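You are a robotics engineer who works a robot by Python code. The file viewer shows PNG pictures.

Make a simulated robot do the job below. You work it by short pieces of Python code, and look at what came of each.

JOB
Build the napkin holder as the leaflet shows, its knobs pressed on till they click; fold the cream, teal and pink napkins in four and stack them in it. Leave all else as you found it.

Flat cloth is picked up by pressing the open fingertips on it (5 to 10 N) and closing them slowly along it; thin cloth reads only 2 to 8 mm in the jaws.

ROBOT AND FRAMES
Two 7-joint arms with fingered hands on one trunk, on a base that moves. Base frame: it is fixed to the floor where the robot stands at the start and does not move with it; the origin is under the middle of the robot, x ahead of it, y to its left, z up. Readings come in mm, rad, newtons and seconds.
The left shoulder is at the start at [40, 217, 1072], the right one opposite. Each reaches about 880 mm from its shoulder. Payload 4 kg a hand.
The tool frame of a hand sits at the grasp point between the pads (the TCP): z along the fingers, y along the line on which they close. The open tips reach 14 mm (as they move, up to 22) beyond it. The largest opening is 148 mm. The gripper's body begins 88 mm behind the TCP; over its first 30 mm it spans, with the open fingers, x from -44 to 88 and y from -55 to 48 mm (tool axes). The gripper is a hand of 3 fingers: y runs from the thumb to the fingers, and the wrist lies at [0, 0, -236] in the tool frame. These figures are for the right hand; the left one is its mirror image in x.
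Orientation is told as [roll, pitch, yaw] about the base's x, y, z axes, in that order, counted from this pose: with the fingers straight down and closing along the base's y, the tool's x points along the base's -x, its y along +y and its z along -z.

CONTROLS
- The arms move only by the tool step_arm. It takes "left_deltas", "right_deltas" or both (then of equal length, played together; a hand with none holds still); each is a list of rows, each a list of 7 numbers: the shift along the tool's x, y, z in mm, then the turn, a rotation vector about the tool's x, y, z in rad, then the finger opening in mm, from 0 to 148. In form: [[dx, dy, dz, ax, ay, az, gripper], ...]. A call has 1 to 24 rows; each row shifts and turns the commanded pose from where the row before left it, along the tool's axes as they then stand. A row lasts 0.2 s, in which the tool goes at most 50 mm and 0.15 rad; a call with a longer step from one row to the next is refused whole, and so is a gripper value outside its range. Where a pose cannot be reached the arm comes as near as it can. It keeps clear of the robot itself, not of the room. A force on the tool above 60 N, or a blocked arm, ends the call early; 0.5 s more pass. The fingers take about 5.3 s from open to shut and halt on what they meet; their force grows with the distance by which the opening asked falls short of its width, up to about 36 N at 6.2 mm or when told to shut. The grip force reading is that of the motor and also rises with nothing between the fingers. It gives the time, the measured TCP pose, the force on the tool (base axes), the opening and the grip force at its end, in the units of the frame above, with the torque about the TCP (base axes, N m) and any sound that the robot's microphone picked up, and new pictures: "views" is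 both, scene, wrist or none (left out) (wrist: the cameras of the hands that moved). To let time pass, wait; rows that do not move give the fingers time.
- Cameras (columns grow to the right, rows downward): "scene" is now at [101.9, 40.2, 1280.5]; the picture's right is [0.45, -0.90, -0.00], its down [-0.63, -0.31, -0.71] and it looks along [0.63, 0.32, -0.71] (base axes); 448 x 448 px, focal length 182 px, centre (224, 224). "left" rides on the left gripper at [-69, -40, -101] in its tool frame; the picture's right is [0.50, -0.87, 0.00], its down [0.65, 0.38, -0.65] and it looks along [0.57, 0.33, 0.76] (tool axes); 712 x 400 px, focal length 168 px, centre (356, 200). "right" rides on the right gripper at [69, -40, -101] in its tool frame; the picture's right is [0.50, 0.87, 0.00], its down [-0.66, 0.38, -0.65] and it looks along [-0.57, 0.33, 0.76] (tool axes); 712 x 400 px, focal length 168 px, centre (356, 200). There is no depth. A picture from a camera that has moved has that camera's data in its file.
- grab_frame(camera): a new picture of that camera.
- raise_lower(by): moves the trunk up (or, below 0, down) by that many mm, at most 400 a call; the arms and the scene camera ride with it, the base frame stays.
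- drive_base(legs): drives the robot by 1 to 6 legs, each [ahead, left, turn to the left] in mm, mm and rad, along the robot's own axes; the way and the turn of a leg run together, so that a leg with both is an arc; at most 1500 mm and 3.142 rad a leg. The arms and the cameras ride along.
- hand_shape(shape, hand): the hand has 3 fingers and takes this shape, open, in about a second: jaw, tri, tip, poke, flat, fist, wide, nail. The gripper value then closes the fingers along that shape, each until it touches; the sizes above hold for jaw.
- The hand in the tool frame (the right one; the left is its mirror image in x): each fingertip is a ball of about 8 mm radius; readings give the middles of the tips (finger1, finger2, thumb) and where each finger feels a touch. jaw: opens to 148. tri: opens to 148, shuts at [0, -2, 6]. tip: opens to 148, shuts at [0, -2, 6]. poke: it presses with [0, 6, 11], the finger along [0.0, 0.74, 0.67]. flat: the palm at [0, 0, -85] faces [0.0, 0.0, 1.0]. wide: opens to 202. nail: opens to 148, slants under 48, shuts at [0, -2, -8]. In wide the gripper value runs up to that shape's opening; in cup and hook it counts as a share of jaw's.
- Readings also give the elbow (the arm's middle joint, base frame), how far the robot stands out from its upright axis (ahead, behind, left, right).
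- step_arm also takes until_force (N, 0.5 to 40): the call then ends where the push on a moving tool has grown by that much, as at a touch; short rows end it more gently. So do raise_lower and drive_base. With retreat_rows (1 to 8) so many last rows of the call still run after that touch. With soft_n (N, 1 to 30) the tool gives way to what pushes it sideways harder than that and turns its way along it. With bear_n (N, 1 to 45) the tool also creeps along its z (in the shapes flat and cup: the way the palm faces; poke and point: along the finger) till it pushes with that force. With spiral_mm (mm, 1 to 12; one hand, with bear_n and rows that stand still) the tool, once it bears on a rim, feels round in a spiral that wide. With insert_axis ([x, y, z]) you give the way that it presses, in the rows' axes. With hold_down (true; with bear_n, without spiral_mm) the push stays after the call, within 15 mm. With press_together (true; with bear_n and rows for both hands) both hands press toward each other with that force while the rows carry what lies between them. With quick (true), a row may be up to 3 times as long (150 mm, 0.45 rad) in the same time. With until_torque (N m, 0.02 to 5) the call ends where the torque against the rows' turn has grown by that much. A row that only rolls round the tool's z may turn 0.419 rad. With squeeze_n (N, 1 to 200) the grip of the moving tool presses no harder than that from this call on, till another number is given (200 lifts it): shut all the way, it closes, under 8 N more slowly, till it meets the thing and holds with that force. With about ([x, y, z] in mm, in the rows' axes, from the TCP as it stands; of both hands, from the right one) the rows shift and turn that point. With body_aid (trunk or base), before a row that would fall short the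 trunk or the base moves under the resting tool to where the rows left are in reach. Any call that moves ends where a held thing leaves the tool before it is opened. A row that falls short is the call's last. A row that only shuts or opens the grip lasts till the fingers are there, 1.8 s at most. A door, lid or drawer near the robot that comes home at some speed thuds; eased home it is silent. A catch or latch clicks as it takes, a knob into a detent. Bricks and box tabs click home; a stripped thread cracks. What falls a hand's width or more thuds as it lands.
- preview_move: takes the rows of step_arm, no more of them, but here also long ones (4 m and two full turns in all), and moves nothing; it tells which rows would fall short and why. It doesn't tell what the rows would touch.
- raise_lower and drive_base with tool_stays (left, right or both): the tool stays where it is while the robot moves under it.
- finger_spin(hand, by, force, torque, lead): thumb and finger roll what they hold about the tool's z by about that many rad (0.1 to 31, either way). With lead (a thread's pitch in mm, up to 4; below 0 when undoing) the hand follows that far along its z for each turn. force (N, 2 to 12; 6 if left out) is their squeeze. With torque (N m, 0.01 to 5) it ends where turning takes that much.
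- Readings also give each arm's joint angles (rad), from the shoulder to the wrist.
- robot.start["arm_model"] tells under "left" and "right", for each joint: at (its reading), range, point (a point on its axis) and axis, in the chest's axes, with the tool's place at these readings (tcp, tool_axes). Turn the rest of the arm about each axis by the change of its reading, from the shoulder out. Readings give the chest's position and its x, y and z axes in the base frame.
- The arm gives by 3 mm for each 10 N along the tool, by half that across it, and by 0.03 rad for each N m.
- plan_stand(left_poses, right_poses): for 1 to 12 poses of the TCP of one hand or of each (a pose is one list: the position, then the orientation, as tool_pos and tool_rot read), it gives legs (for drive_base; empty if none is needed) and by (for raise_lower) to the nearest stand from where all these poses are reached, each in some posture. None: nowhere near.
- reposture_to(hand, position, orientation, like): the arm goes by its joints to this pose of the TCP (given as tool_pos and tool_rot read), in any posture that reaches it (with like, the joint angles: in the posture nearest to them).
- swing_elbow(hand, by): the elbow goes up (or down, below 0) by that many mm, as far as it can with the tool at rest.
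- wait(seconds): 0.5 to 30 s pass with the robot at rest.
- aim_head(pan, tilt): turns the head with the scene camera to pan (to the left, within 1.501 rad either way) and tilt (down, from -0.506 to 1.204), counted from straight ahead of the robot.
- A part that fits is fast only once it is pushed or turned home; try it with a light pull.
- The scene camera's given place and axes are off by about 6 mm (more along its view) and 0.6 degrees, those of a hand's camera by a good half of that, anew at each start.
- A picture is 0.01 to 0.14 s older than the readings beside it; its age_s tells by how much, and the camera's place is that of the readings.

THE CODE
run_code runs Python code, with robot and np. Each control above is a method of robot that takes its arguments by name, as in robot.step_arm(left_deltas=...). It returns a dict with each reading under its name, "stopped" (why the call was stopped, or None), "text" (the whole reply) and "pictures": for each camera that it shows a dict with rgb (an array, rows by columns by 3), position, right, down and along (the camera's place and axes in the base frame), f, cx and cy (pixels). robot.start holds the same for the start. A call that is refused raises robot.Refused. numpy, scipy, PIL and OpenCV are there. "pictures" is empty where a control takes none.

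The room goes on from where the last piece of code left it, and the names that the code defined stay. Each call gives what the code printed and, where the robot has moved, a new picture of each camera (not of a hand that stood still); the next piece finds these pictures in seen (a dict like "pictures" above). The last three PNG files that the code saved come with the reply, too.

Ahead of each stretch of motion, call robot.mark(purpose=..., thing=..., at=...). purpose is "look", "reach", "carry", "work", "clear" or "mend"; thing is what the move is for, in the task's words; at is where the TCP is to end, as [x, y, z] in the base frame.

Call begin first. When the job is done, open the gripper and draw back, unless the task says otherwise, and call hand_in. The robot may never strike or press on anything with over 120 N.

Request:
begin()

```text
The code runs in /workdir/runs/start0.
clock: 0.0
left_tool_pos: [182.3, 581.7, 1004.2]
left_tool_rot: [-0.002, -0.002, 0.002]
left_contact_force: [0.0, 0.0, 0.0]
left_moment: [0.0, 0.0, 0.0]
left_finger_gap: 147.8
left_finger_force: 0.1
left_shape: jaw
left_fingertips: [[-71.6, 41.5, 5.7], [70.8, 40.9, 6.1], [-0.7, -81.9, 5.9]]
left_joint angles: [1.84, 0.375, 1.133, 1.92, -1.117, -2.25, -0.01]
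left_elbow: [354.0, 376.0, 1172.0]
right_tool_pos: [382.6, -6.9, 951.8]
right_tool_rot: [-0.002, 0.004, 0.0]
right_contact_force: [0.0, 0.0, 0.0]
right_moment: [0.0, 0.0, 0.0]
right_finger_gap: 147.8
right_finger_force: 0.0
right_shape: jaw
right_fingertips: [[71.6, 41.4, 6.0], [-71.5, 40.7, 6.0], [0.6, -82.4, 6.2]]
right_joint angles: [1.709, 0.255, -1.332, 1.96, -2.124, 2.21, 2.532]
right_elbow: [396.0, -280.0, 1128.0]
trunk travel left (down, up): [-241.0, 264.0]
robot x, y, heading: [-1.1, 0.7, 0.005]
stands out: [470.0, 280.0, 640.0, 340.0]
chest position: [4.4, 1.7, 1071.0]
chest axes: [[1.0, 0.0, -0.0041], [0.0, 1.0, -0.0016], [0.0041, 0.0016, 1.0]]
head pan, tilt: [0.463, 0.78]
at 0 s; pictures: scene, right, left
```

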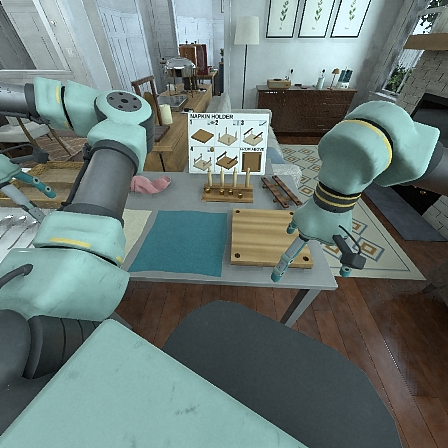

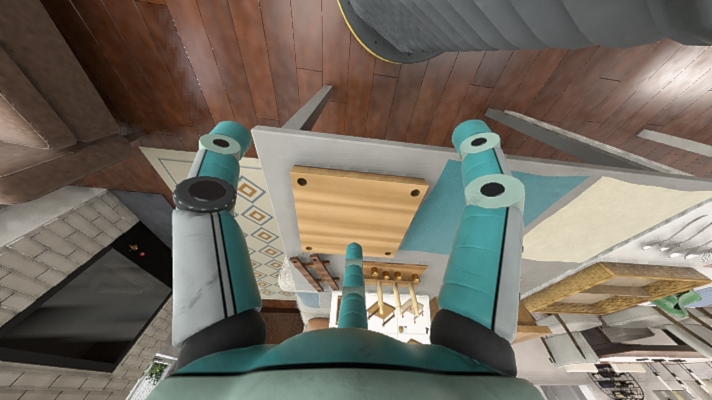

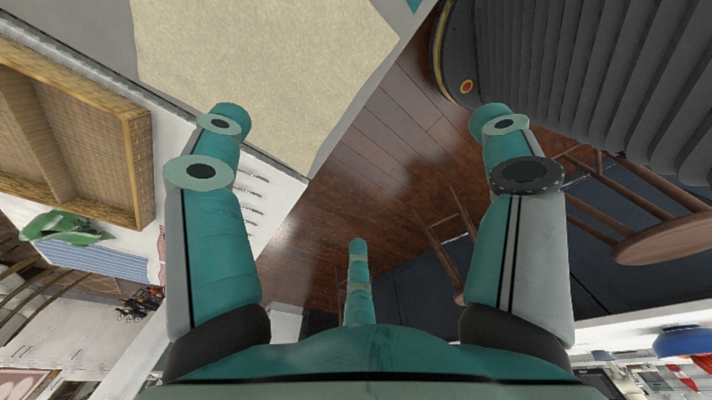

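```python
from PIL import Image
import numpy as np, cv2
print(robot.start.keys())
P=robot.start['pictures']
for k,v in P.items():
    print(k,{a:(b if a!='rgb' else b.shape) for a,b in v.items()})
def crop(p,box,s,name):
    im=Image.fromarray(p['rgb'].astype(np.uint8)).crop(box)
    im=im.resize((im.width*s,im.height*s),Image.BICUBIC); im.save(name)
crop(P['scene'],(170,100,310,215),8,'a.png')
crop(P['scene'],(0,90,360,330),4,'b.png')
crop(P['right'],(240,120,500,350),5,'c.png')
print(robot.start['arm_model'])
```

```text
dict_keys(['stopped', 'text', 'clock', 'left_tool_pos', 'left_tool_rot', 'left_contact_force', 'left_moment', 'left_finger_gap', 'left_finger_force', 'left_shape', 'left_fingertips', 'left_joint angles', 'left_elbow', 'right_tool_pos', 'right_tool_rot', 'right_contact_force', 'right_moment', 'right_finger_gap', 'right_finger_force', 'right_shape', 'right_fingertips', 'right_joint angles', 'right_elbow', 'trunk travel left (down, up)', 'robot x, y, heading', 'stands out', 'chest position', 'chest axes', 'head pan, tilt', 'pictures', 'arm_model'])
scene {'position': array([ 101.9,   40.2, 1280.5]), 'right': array([ 4.457e-01, -8.952e-01, -4.000e-04]), 'down': array([-0.633 , -0.3148, -0.7073]), 'along': array([ 0.633 ,  0.3155, -0.707 ]), 'f': 182.4, 'cx': 224.0, 'cy': 224.0, 'age_s': 0.026, 'rgb': (448, 448, 3)}
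right {'position': array([ 314.5,  -46.4, 1052.3]), 'right': array([-0.5006,  0.8657,  0.0012]), 'down': array([0.657 , 0.3789, 0.6517]), 'along': array([ 0.5638,  0.3271, -0.7585]), 'f': 168.1, 'cx': 356.0, 'cy': 200.0, 'age_s': 0.038, 'rgb': (400, 712, 3)}
left {'position': array([ 250.8,  542.5, 1105.1]), 'right': array([-4.975e-01, -8.675e-01, -7.000e-04]), 'down': array([-0.6572,  0.3764,  0.6531]), 'along': array([-0.5663,  0.3254, -0.7573]), 'f': 168.1, 'cx': 356.0, 'cy': 200.0, 'age_s': 0.046, 'rgb': (400, 712, 3)}
{'left': {'at': [1.83993, 0.37612, 1.1322, 1.91986, -1.11753, -2.24903, -0.01012], 'range': [[-1.15192, 2.96706], [-0.40143, 2.56563], [-2.56563, 2.56563], [0.03491, 2.51327], [-2.86234, 2.86234], [-2.86234, 2.86234], [-3.00197, 3.00197]], 'point': [[35.6, 144.7, 1.2], [35.6, 214.9, 1.3], [133.7, 255.1, 28.9], [349.6, 374.2, 102.8], [306.9, 452.3, 132.4], [171.9, 578.0, 173.0], [172.4, 578.1, 118.0]], 'axis': [[0.0, -1.0, -0.0016], [-0.2699, -0.0015, 0.9629], [-0.8956, -0.3669, -0.2516], [-0.0941, -0.3965, 0.9132], [0.7149, -0.6653, -0.2152], [0.8613, 0.0094, 0.5081], [-0.0091, -0.0021, 1.0]], 'slides': [False, False, False, False, False, False, False], 'tcp': [174.0, 578.5, -62.7], 'tool_axes': [[-1.0, -0.0019, -0.0091], [-0.0019, 1.0, 0.0021], [0.0091, 0.0021, -1.0]]}, 'right': {'at': [1.70833, 0.25499, -1.33204, 1.95948, -2.12372, 2.21028, 2.53177], 'range': [[-1.15192, 2.96706], [-0.40143, 2.56563], [-2.56563, 2.56563], [0.03491, 2.51327], [-2.86234, 2.86234], [-2.86234, 2.86234], [-3.00197, 3.00197]], 'point': [[35.6, -148.1, 0.7], [35.6, -218.2, 0.6], [140.6, -245.9, 15.5], [391.8, -282.2, 58.5], [405.8, -192.7, 83.0], [373.8, -10.3, 120.4], [374.0, -10.2, 65.4]], 'axis': [[0.0, -1.0, -0.0016], [0.1411, 0.0016, -0.99], [0.958, -0.2524, 0.1361], [-0.1961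, -0.2303, 0.9532], [-0.1694, 0.9654, 0.1984], [-0.7073, 0.4972, -0.5025], [0.0046, 0.0019, -1.0]], 'slides': [False, False, False, False, False, False, False], 'tcp': [374.8, -9.9, -115.2], 'tool_axes': [[-1.0, 0.0005, -0.0046], [0.0005, 1.0, 0.0019], [0.0046, 0.0019, -1.0]]}}
at 0 s; pictures: a.png, b.png, c.png
```

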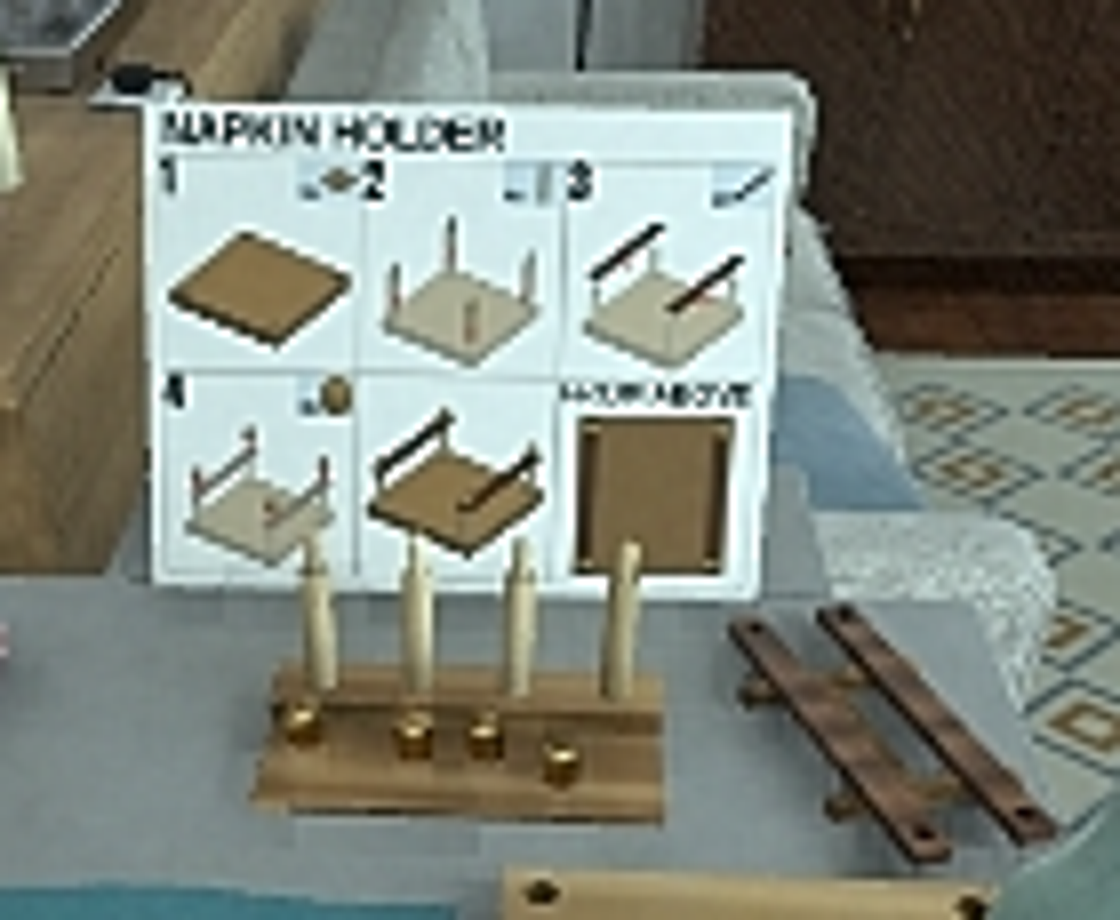

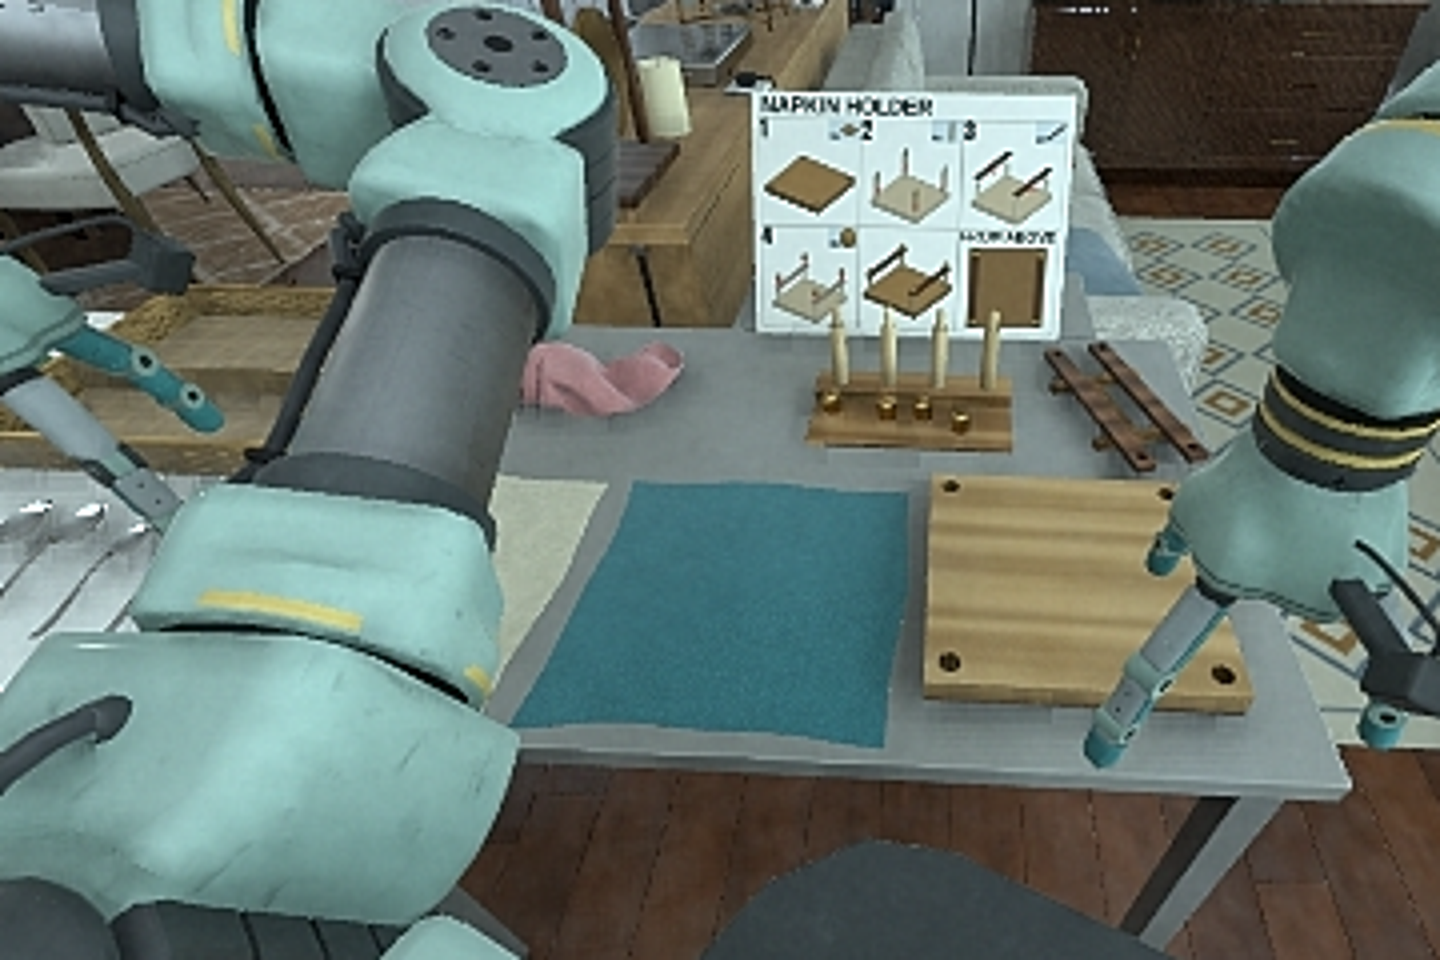

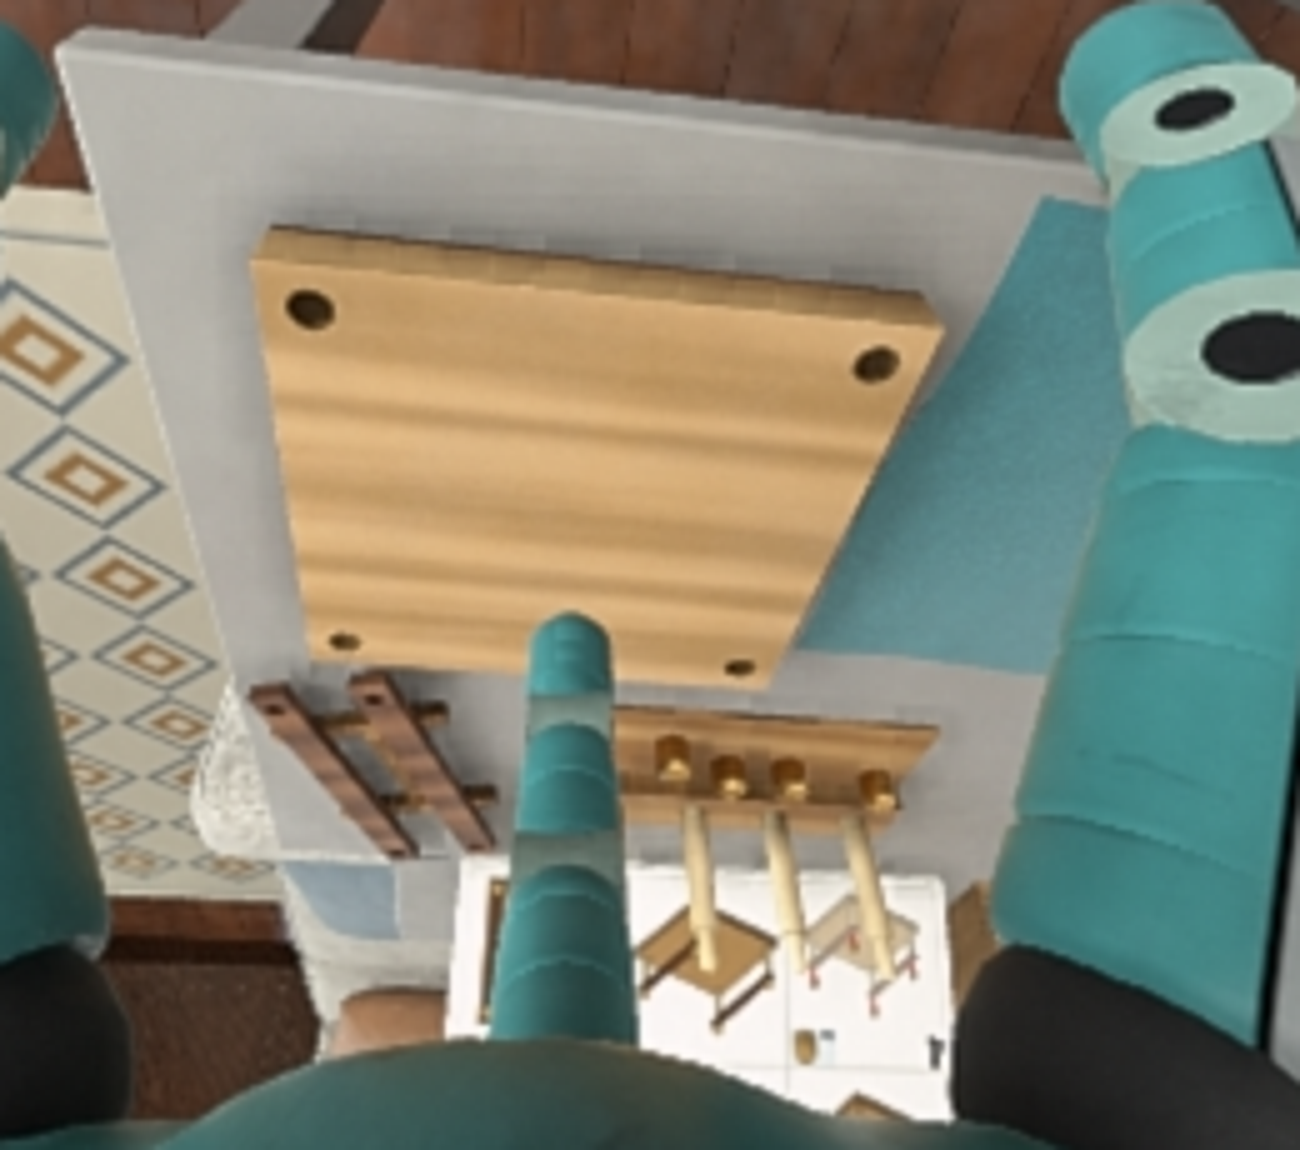

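```python
from scipy.spatial.transform import Rotation as Rot
np.set_printoptions(precision=1,suppress=True,linewidth=160)
def avg(cam,n=8):
    ims=[];p=None
    for i in range(n):
        r=robot.grab_frame(camera=cam); p=r['pictures'][cam]; ims.append(p['rgb'].astype(float))
    p=dict(p); p['rgb']=np.clip(np.mean(ims,0),0,255); return p
def ray(p,u,v):
    d=p['along']+p['right']*(u-p['cx'])/p['f']+p['down']*(v-p['cy'])/p['f']
    return np.array(p['position'],float),d/np.linalg.norm(d)
def onz(p,u,v,z):
    o,d=ray(p,u,v); return o+d*(z-o[2])/d[2]
def proj(p,X):
    d=np.asarray(X,float)-p['position']; zz=d@p['along']
    return np.stack([p['cx']+p['f']*(d@p['right'])/zz,p['cy']+p['f']*(d@p['down'])/zz],-1)
def tri(*obs):
    A=np.zeros((3,3));b=np.zeros(3);rs=[]
    for p,u,v in obs:
        o,d=ray(p,u,v);M=np.eye(3)-np.outer(d,d);A+=M;b+=M@o;rs.append((o,M))
    X=np.linalg.solve(A,b); return X,[round(float(np.linalg.norm(M@(X-o))),1) for o,M in rs]
def crop(p,box,s,name,grid=0):
    im=Image.fromarray(np.clip(p['rgb'],0,255).astype(np.uint8)).crop(box)
    im=im.resize((im.width*s,im.height*s),Image.BICUBIC)
    if grid:
        from PIL import ImageDraw
        d=ImageDraw.Draw(im)
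        for u in range((box[0]//grid+1)*grid,box[2],grid):
            d.line([((u-box[0])*s,0),((u-box[0])*s,8)],fill=(255,0,0)); d.text(((u-box[0])*s+2,8),str(u),fill=(255,0,0))
        for v in range((box[1]//grid+1)*grid,box[3],grid):
            d.line([(0,(v-box[1])*s),(8,(v-box[1])*s)],fill=(255,0,0)); d.text((10,(v-box[1])*s-4),str(v),fill=(255,0,0))
    im.save(name)
S0=avg('scene');R0=avg('right');L0=avg('left')
# continuous pixel coords: pixel edges
for nm,s,r in [('nl',(949/4,90+662/4),(240+876/5,120+364/5)),('nr',(1223/4,90+675/4),(240+310/5,120+310/5)),('fl',(170+541/8,100+892/8),(240+739/5,120+667/5)),('fr',(170+970/8,100+905/8),(240+344/5,120+641/5))]:
    print(nm,tri((S0,*s),(R0,*r)))
print('table corner',tri((S0,1347/4,90+785/4),(R0,240+57/5,120+48/5)))
print('teal corner',tri((S0,884/4,90+747/4),(R0,240+1043/5,120+197/5)))
crop(S0,(180,105,280,210),11,'a.png')
crop(R0,(280,245,440,340),8,'b.png')
```

```text
nl (array([432. , 156.7, 791.4]), [1.8, 1.8])
nr (array([518.2, -44.2, 791.3]), [1.9, 1.9])
fl (array([631.3, 240.9, 792.1]), [2.1, 2.1])
fr (array([720. ,  42.3, 790.5]), [2.0, 2.0])
table corner (array([ 493.3, -155.8,  744.6]), [0.9, 0.9])
teal corner (array([354. , 176.6, 764.2]), [1.5, 1.5])
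at 0 s; pictures: a.png, b.png
```

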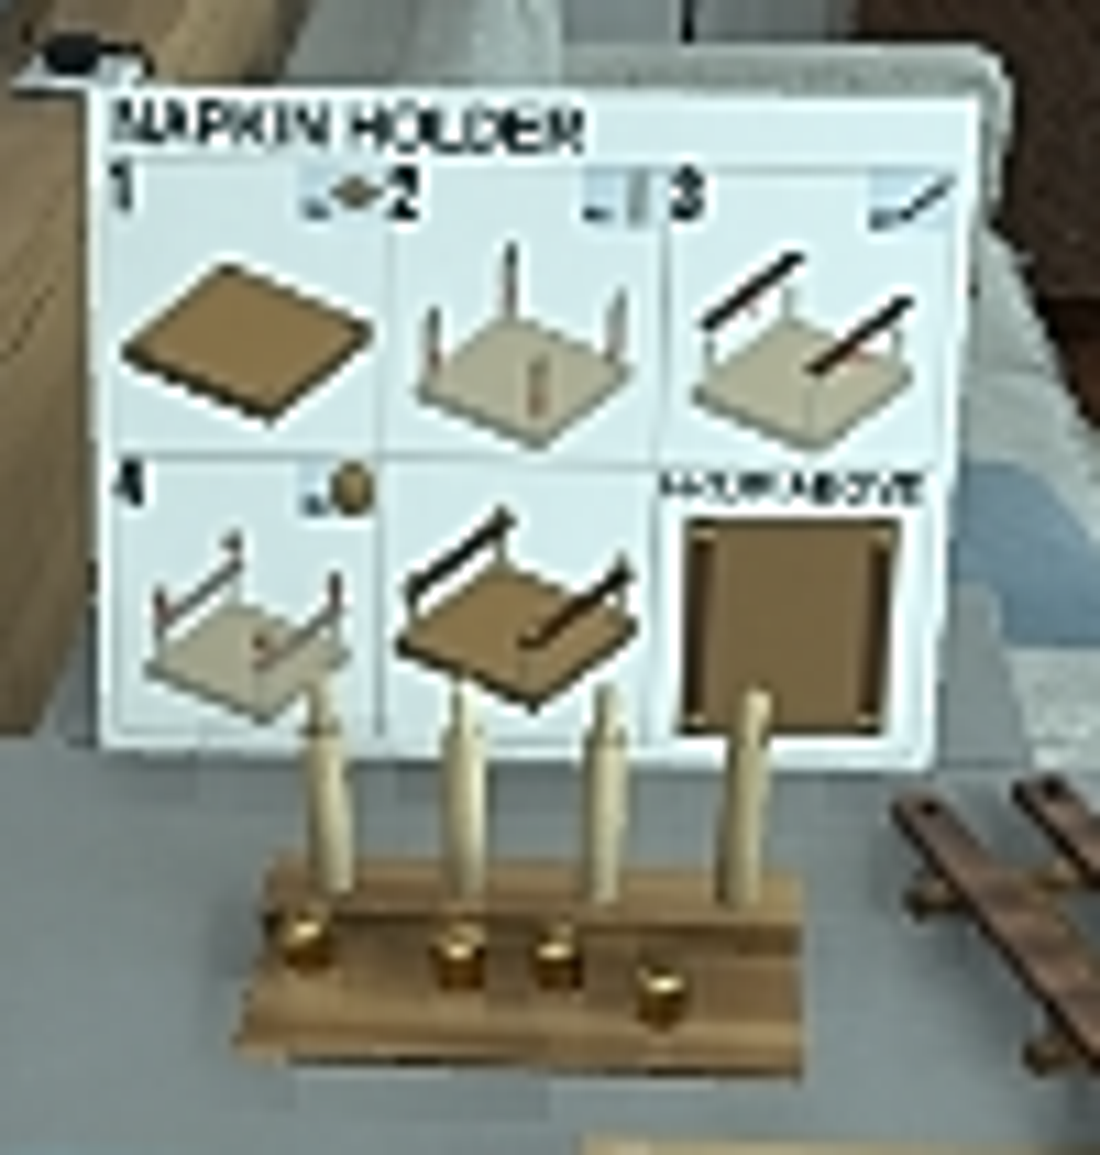

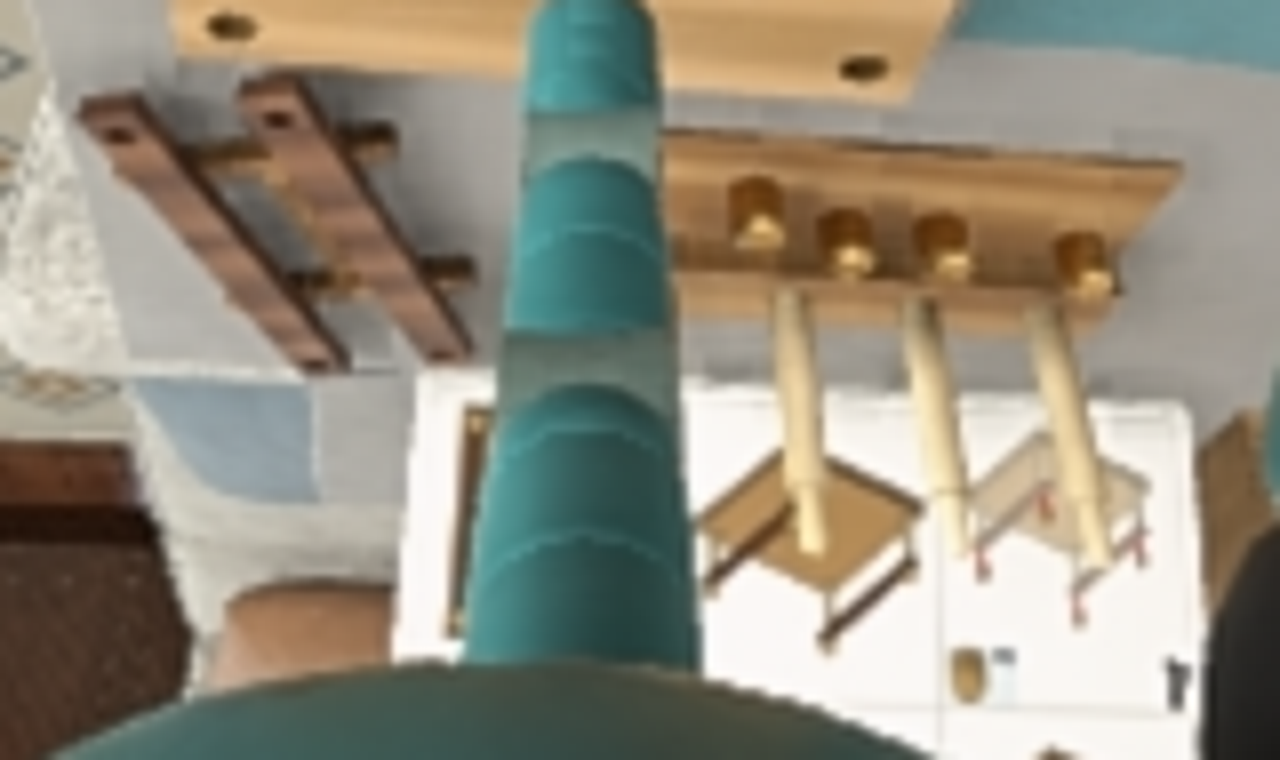

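```python
TH=np.radians(23.4)
EU=np.array([np.cos(TH),np.sin(TH),0]);EW=np.array([-np.sin(TH),np.cos(TH),0]);EZ=np.array([0,0,1.])
def T2B(u,w,z): return EU*u+EW*w+EZ*z
def B2T(X): X=np.asarray(X,float); return np.stack([X@EU,X@EW,X[...,2]],-1)
def ortho(p,z,ur,wr,s,name=None,grid=50):
    us=np.arange(ur[1],ur[0],-1/s)-.5/s; ws=np.arange(wr[1],wr[0],-1/s)-.5/s
    W,U=np.meshgrid(ws,us)
    X=U[...,None]*EU+W[...,None]*EW+z*EZ
    uv=proj(p,X).astype(np.float32)-0.5
    zz=(X-p['position'])@p['along']
    im=cv2.remap(np.clip(p['rgb'],0,255).astype(np.uint8),uv[...,0],uv[...,1],cv2.INTER_CUBIC)
    im[zz<1]=0
    if name:
        from PIL import ImageDraw
        I=Image.fromarray(im);d=ImageDraw.Draw(I,'RGBA')
        if grid:
            for u in range(int(ur[0]//grid+1)*grid,int(ur[1]),grid):
                y=(ur[1]-u)*s; d.line([(0,y),(I.width,y)],fill=(255,0,0,70)); d.text((2,y),str(u),fill=(255,0,0,255))
            for w in range(int(wr[0]//grid+1)*grid,int(wr[1]),grid):
                x=(wr[1]-w)*s; d.line([(x,0),(x,I.height)],fill=(255,0,0,70)); d.text((x+2,2),str(w),fill=(255,0,0,255))
        I.save(name)
    return im
ortho(S0,768,(250,1150),(-450,1000),1,'a.png');ortho(L0,768,(250,1150),(-450,1000),1,'b.png');ortho(R0,768,(250,1150),(-450,1000),1,'c.png');
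```

```text
at 0 s; pictures: a.png, b.png, c.png
```

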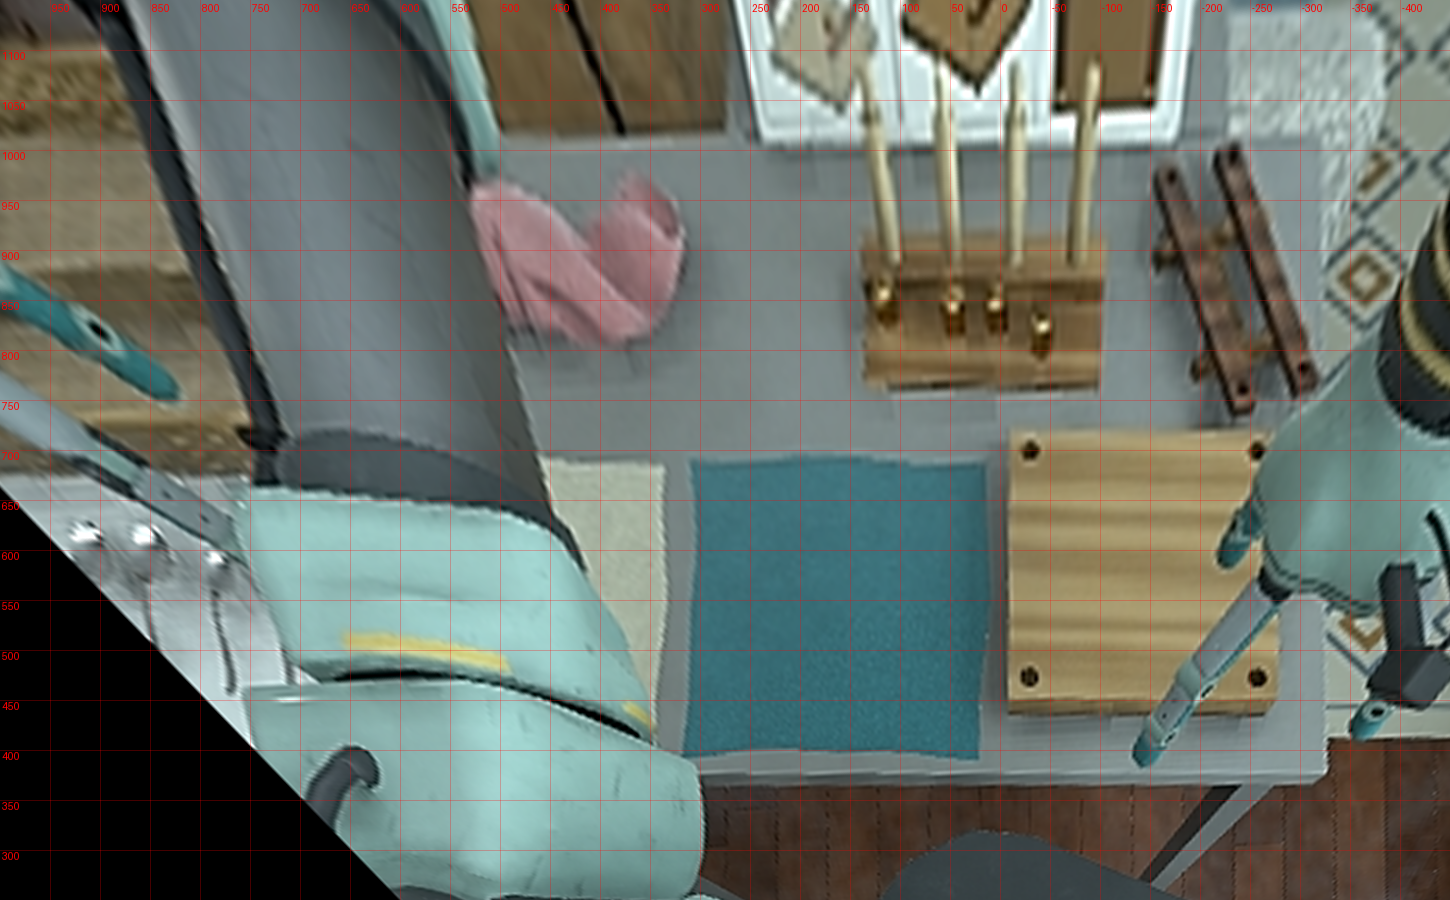

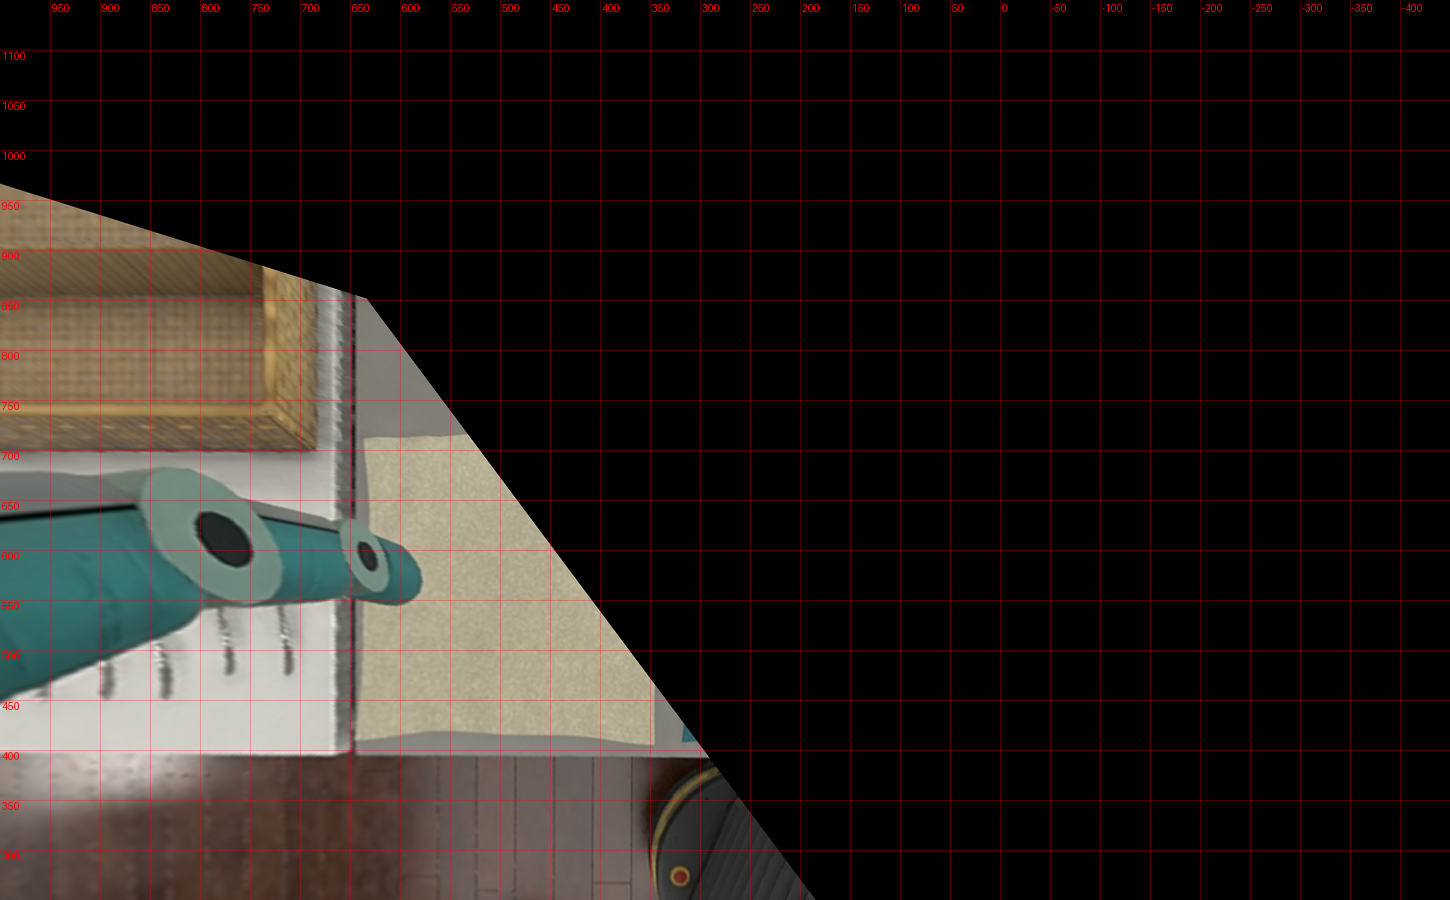

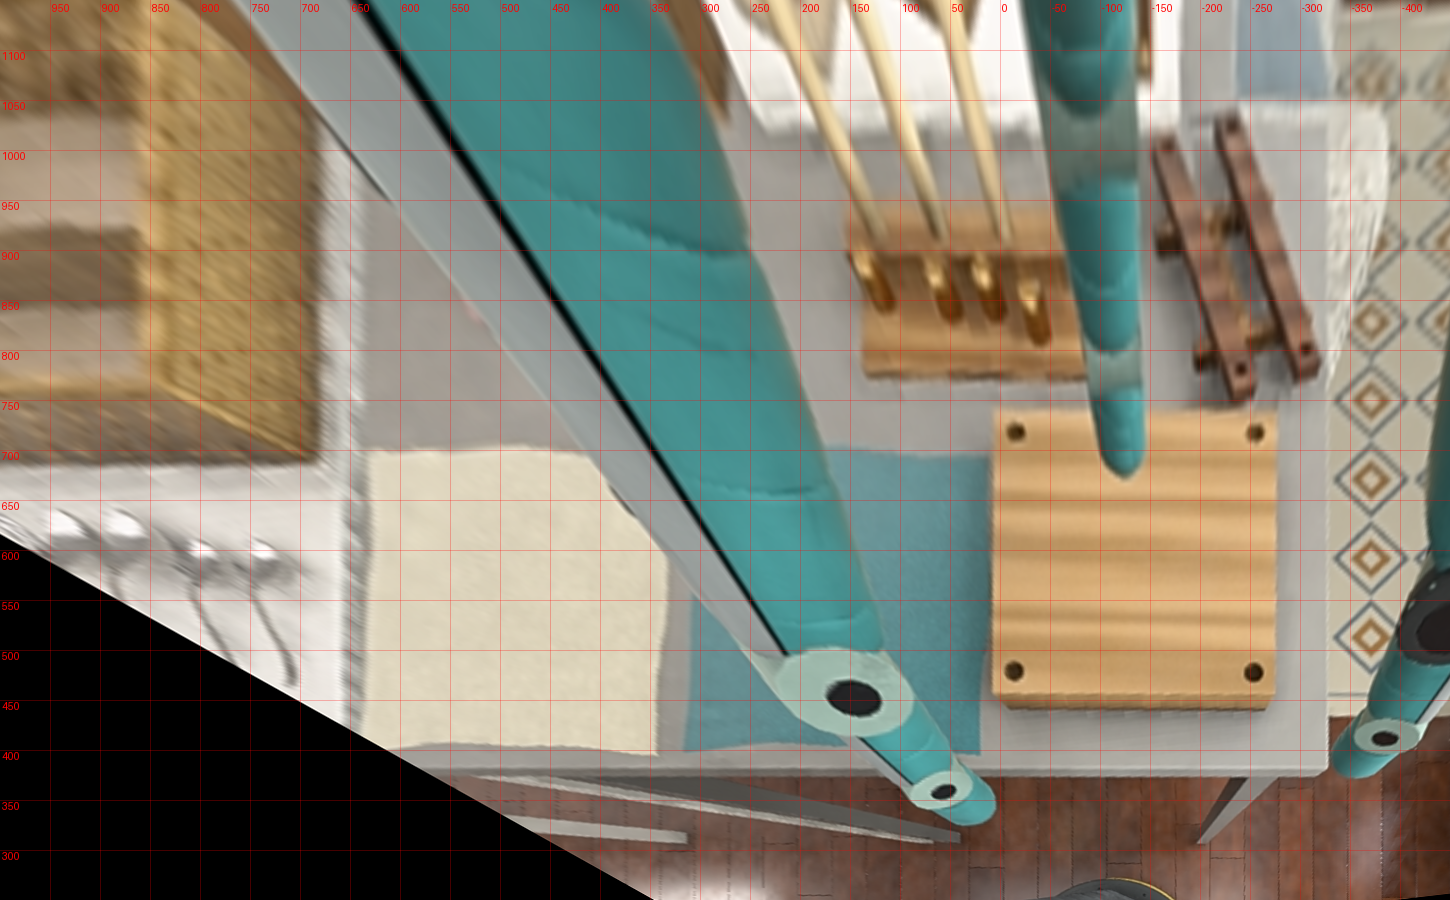

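```python
def Rdown(yaw):  # tool axes as columns for yaw about base z
    return Rot.from_euler('z',yaw).as_matrix()@np.diag([-1.,1,-1])
def pose(u,w,z,yaw=0): return list(map(float,T2B(u,w,z)))+[0,0,float(TH+yaw)]
for ps in ([pose(865,105,880),pose(865,-75,880),pose(459,-28,880),pose(459,-246,880),pose(850,-260,810)],[pose(865,105,880)],[pose(930,0,790)]):
    try:
        r=robot.plan_stand(right_poses=ps); print(r['text'] if r else r)
    except Exception as e: print(e)
crop(L0,(356,0,712,260),4,'a.png',20)
crop(R0,(320,0,712,160),4,'b.png',20)
crop(S0,(0,260,448,448),3,'c.png',20)
```

```text
legs: [[150.0, 150.0, 0.0], [0.0, 0.0, 1.047]]
by: -200.0
legs: [[75.0, 150.0, 0.0], [0.0, 0.0, 1.571]]
by: 0.0
legs: [[150.0, 150.0, 0.0], [0.0, 0.0, 1.571]]
by: -200.0
at 0 s; pictures: scene, a.png, b.png, c.png
```

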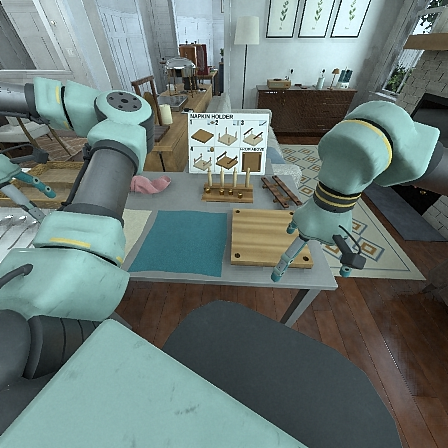

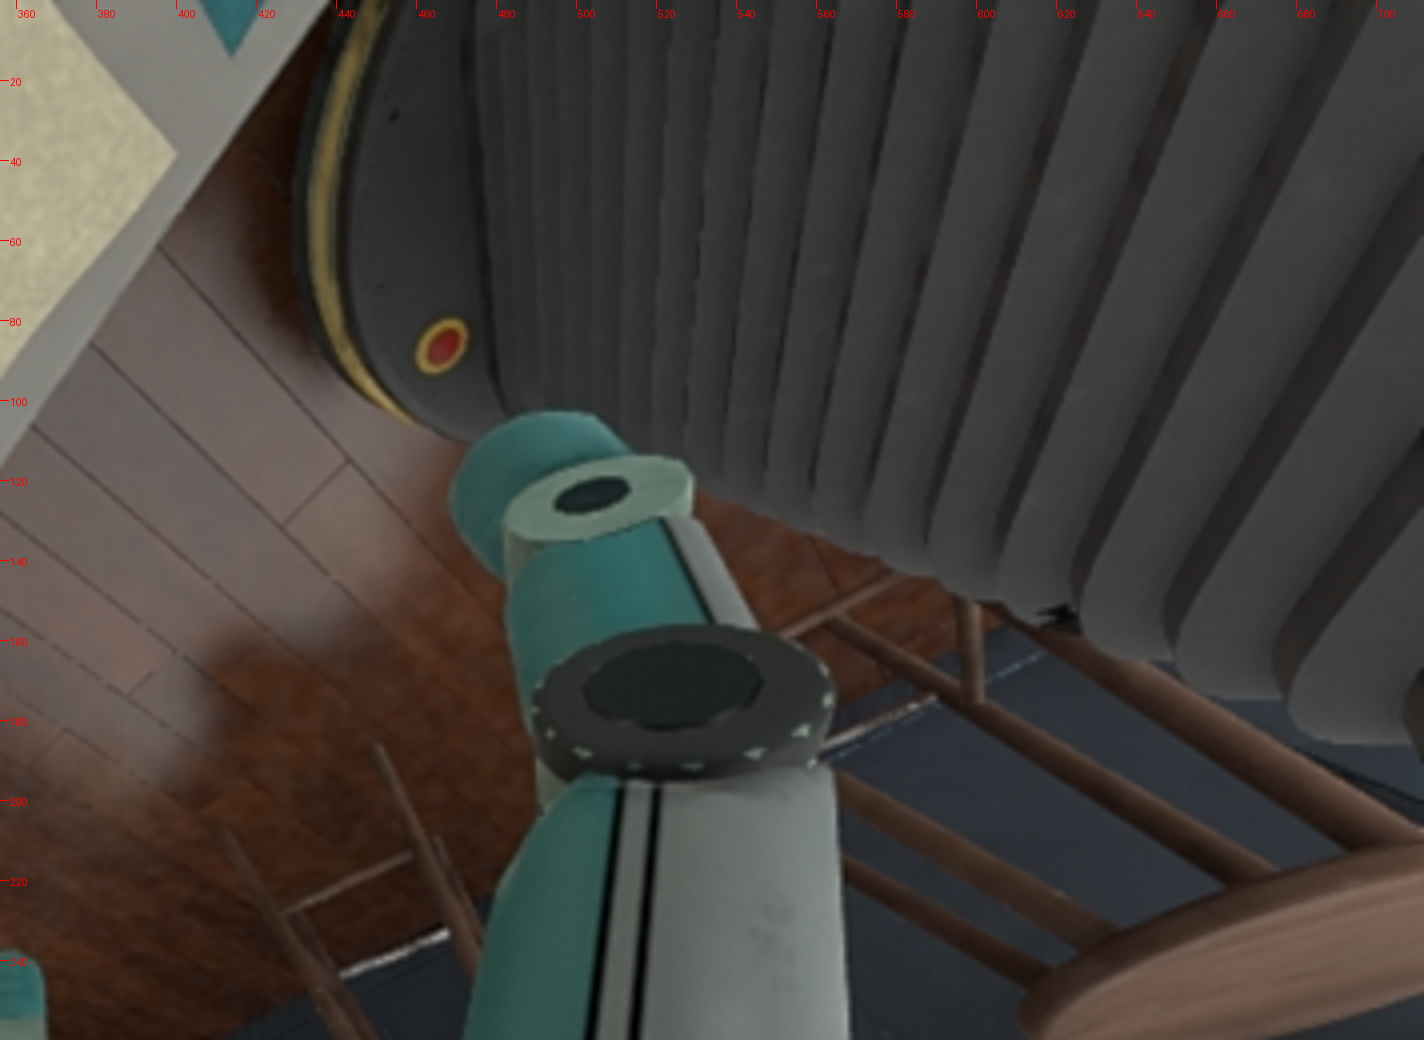

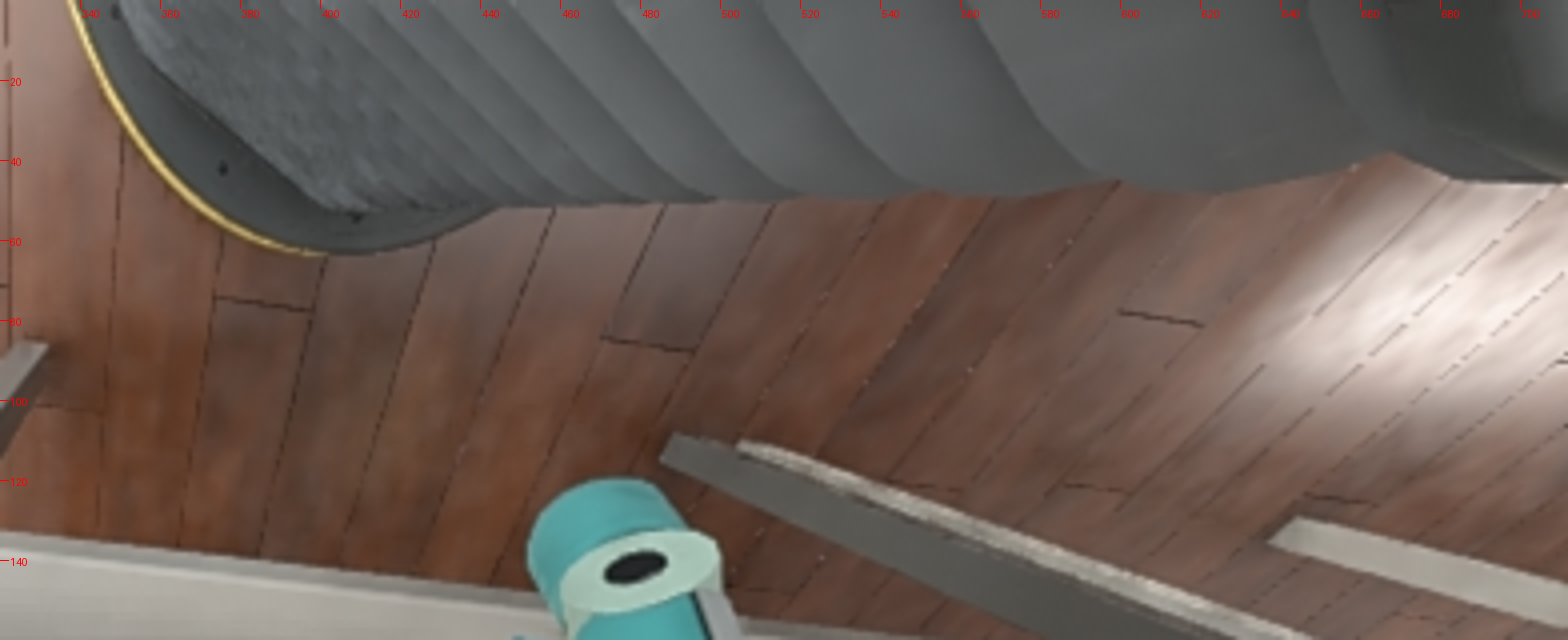

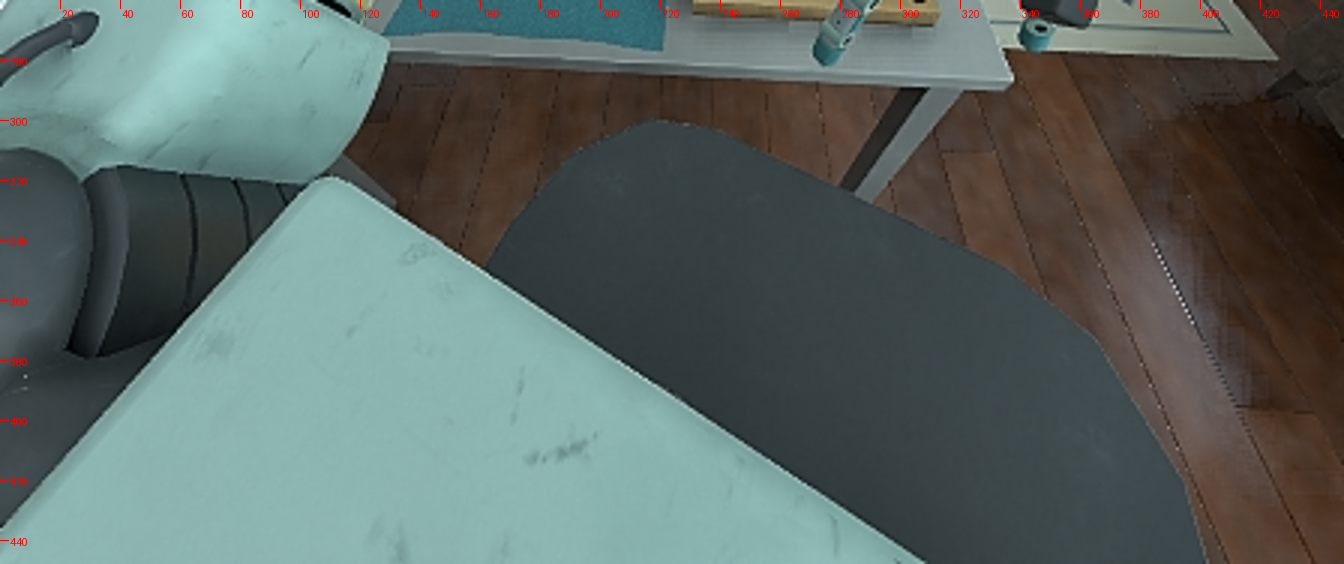

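```python
for nm,p,pts in [('R',R0,[(420,53),(500,50),(570,50),(620,48),(690,46)]),('L',L0,[(540,127),(590,145),(640,165),(700,186)])]:
    for u,v in pts:
        o,d=ray(p,u,v); n=np.array([-d[1],d[0]]);n/=np.linalg.norm(n)
        print(nm,np.round(d,2).tolist(),'normal',np.round(n,2).tolist(),'dist',round(n@o[:2]))
for z in (900,950,1000,1050):
    print(z,[onz(S0,u,v,z)[:2].round().tolist() for u,v in [(162,348),(192,310),(219,300),(240,303),(335,349),(366,373),(395,420),(402,447)]])
for z in (0,100,200,300):
    print(z,[onz(L0,u,v,z)[:2].round().tolist() for u,v in [(445,0),(432,50),(450,98)]],[onz(R0,u,v,z)[:2].round().tolist() for u,v in [(338,0),(360,42),(400,63)]])
# legs
print(B2T(onz(R0,487,113,0)),B2T(onz(R0,640,133,0)),B2T(onz(R0,330,88,0)))
```

```text
R [-0.15, 0.24, -0.96] normal [-0.85, -0.53] dist -243
R [-0.28, 0.46, -0.84] normal [-0.85, -0.53] dist -243
R [-0.36, 0.59, -0.72] normal [-0.86, -0.52] dist -245
R [-0.39, 0.65, -0.65] normal [-0.85, -0.52] dist -245
R [-0.43, 0.71, -0.56] normal [-0.85, -0.52] dist -245
L [-0.53, -0.51, -0.67] normal [0.69, -0.72] dist -219
L [-0.6, -0.58, -0.56] normal [0.69, -0.72] dist -217
L [-0.64, -0.62, -0.45] normal [0.69, -0.72] dist -218
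L [-0.67, -0.65, -0.36] normal [0.7, -0.72] dist -215
900 [[118.0, 170.0], [196.0, 159.0], [238.0, 120.0], [251.0, 78.0], [252.0, -102.0], [239.0, -149.0], [198.0, -183.0], [173.0, -188.0]]
950 [[116.0, 153.0], [183.0, 143.0], [220.0, 109.0], [232.0, 73.0], [232.0, -83.0], [221.0, -124.0], [185.0, -154.0], [164.0, -158.0]]
1000 [[114.0, 136.0], [171.0, 128.0], [202.0, 99.0], [212.0, 68.0], [213.0, -65.0], [203.0, -99.0], [173.0, -125.0], [154.0, -128.0]]
1050 [[112.0, 119.0], [159.0, 112.0], [184.0, 88.0], [192.0, 63.0], [193.0, -46.0], [185.0, -74.0], [160.0, -95.0], [145.0, -98.0]]
0 [[216.0, 124.0], [82.0, 211.0], [-176.0, 171.0]] [[202.0, -195.0], [264.0, -53.0], [231.0, 153.0]]
100 [[220.0, 162.0], [97.0, 241.0], [-137.0, 204.0]] [[213.0, -181.0], [269.0, -52.0], [239.0, 134.0]]
200 [[223.0, 199.0], [113.0, 271.0], [-99.0, 238.0]] [[223.0, -167.0], [274.0, -52.0], [247.0, 115.0]]
300 [[226.0, 237.0], [128.0, 301.0], [-60.0, 272.0]] [[234.0, -153.0], [278.0, -51.0], [255.0, 96.0]]
[431.  606.7   0. ] [ 427.3 1613.4    0. ] [ 414.2 -286.7    0. ]
at 0 s; pictures: none, as the robot has not moved
```

```python
sA=lambda x,y:(180+x/11,105+y/11); rB=lambda x,y:(280+x/8,245+y/8)
for nm,s,r in [('p1top',sA(318,683),rB(1100,560)),('p2top',sA(462,683),rB(958,550)),('p3top',sA(607,688),rB(812,548)),
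               ('p1bot',sA(335,885),rB(1042,312)),('p3bot',sA(602,895),rB(793,297)),('p3sh',sA(607,740),rB(806,487)),
               ('k1',sA(305,925),rB(1095,280)),('k2',sA(460,945),rB(952,265)),('k3',sA(558,945),rB(852,258)),('k4',sA(662,980),rB(760,230)),
               ('railA n',(170+924/8,100+832/8),rB(277,120)),('railB n',(170+1024/8,100+820/8),rB(118,134)),('railA f',(170+755/8,100+628/8),rB(440,355)),('railB f',(170+842/8,100+611/8),rB(315,365))]:
    X,e=tri((S0,*s),(R0,*r)); print(nm,B2T(X),e)
from scipy.optimize import least_squares
AM=robot.start['arm_model']
def fk(h,q,full=False):
    m=AM[h];R=np.eye(3);t=np.zeros(3);pts=[]
    for i in range(7):
        p=np.array(m['point'][i]);a=np.array(m['axis'][i]);a=a/np.linalg.norm(a)
        pts.append(R@p+t)
        Ri=Rot.from_rotvec(a*(q[i]-m['at'][i])).as_matrix()
        t=R@(p-Ri@p)+t;R=R@Ri
    X=R@np.array(m['tcp'])+t;A=R@np.array(m['tool_axes']).T
    return (X,A,pts) if full else (X,A)
def ik(h,X,A,q0,w=0.5):
    lo,hi=np.array(AM[h]['range']).T
    def f(q):
        x,a=fk(h,q);return np.r_[x-X,200*Rot.from_matrix(a@A.T).as_rotvec(),w*(q-q0)]
    r=least_squares(f,np.clip(q0,lo+.051,hi-.051),bounds=(lo+.05,hi-.05));return r.x,np.linalg.norm(r.fun[:6])
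print(fk('right',robot.start['right_joint angles'])[0]+robot.start['chest position'])
```

```text
p1top [872.8 103.7 881.4] [3.7, 3.7]
p2top [875.2  45.4 880.3] [2.2, 2.2]
p3top [871.4 -14.7 882.1] [2.7, 2.7]
p1bot [868.1 101.7 787.2] [3.3, 3.3]
p3bot [857.4 -16.  791.9] [2.2, 2.2]
p3sh [865.7 -15.8 862.3] [3.1, 3.1]
k1 [830.  111.1 790.3] [2.0, 2.0]
k2 [815.4  43.2 793.3] [2.7, 2.7]
k3 [821.8   2.1 790. ] [2.3, 2.3]
k4 [797.3 -41.9 791.6] [2.8, 2.8]
railA n [ 731.6 -233.2  793.7] [2.0, 2.0]
railB n [ 743.  -289.1  795.8] [3.4, 3.4]
railA f [ 939.  -166.5  790.6] [2.9, 2.9]
railB f [ 968.7 -226.1  786.7] [2.5, 2.5]
[379.3  -8.2 956. ]
at 0 s; pictures: none, as the robot has not moved
```

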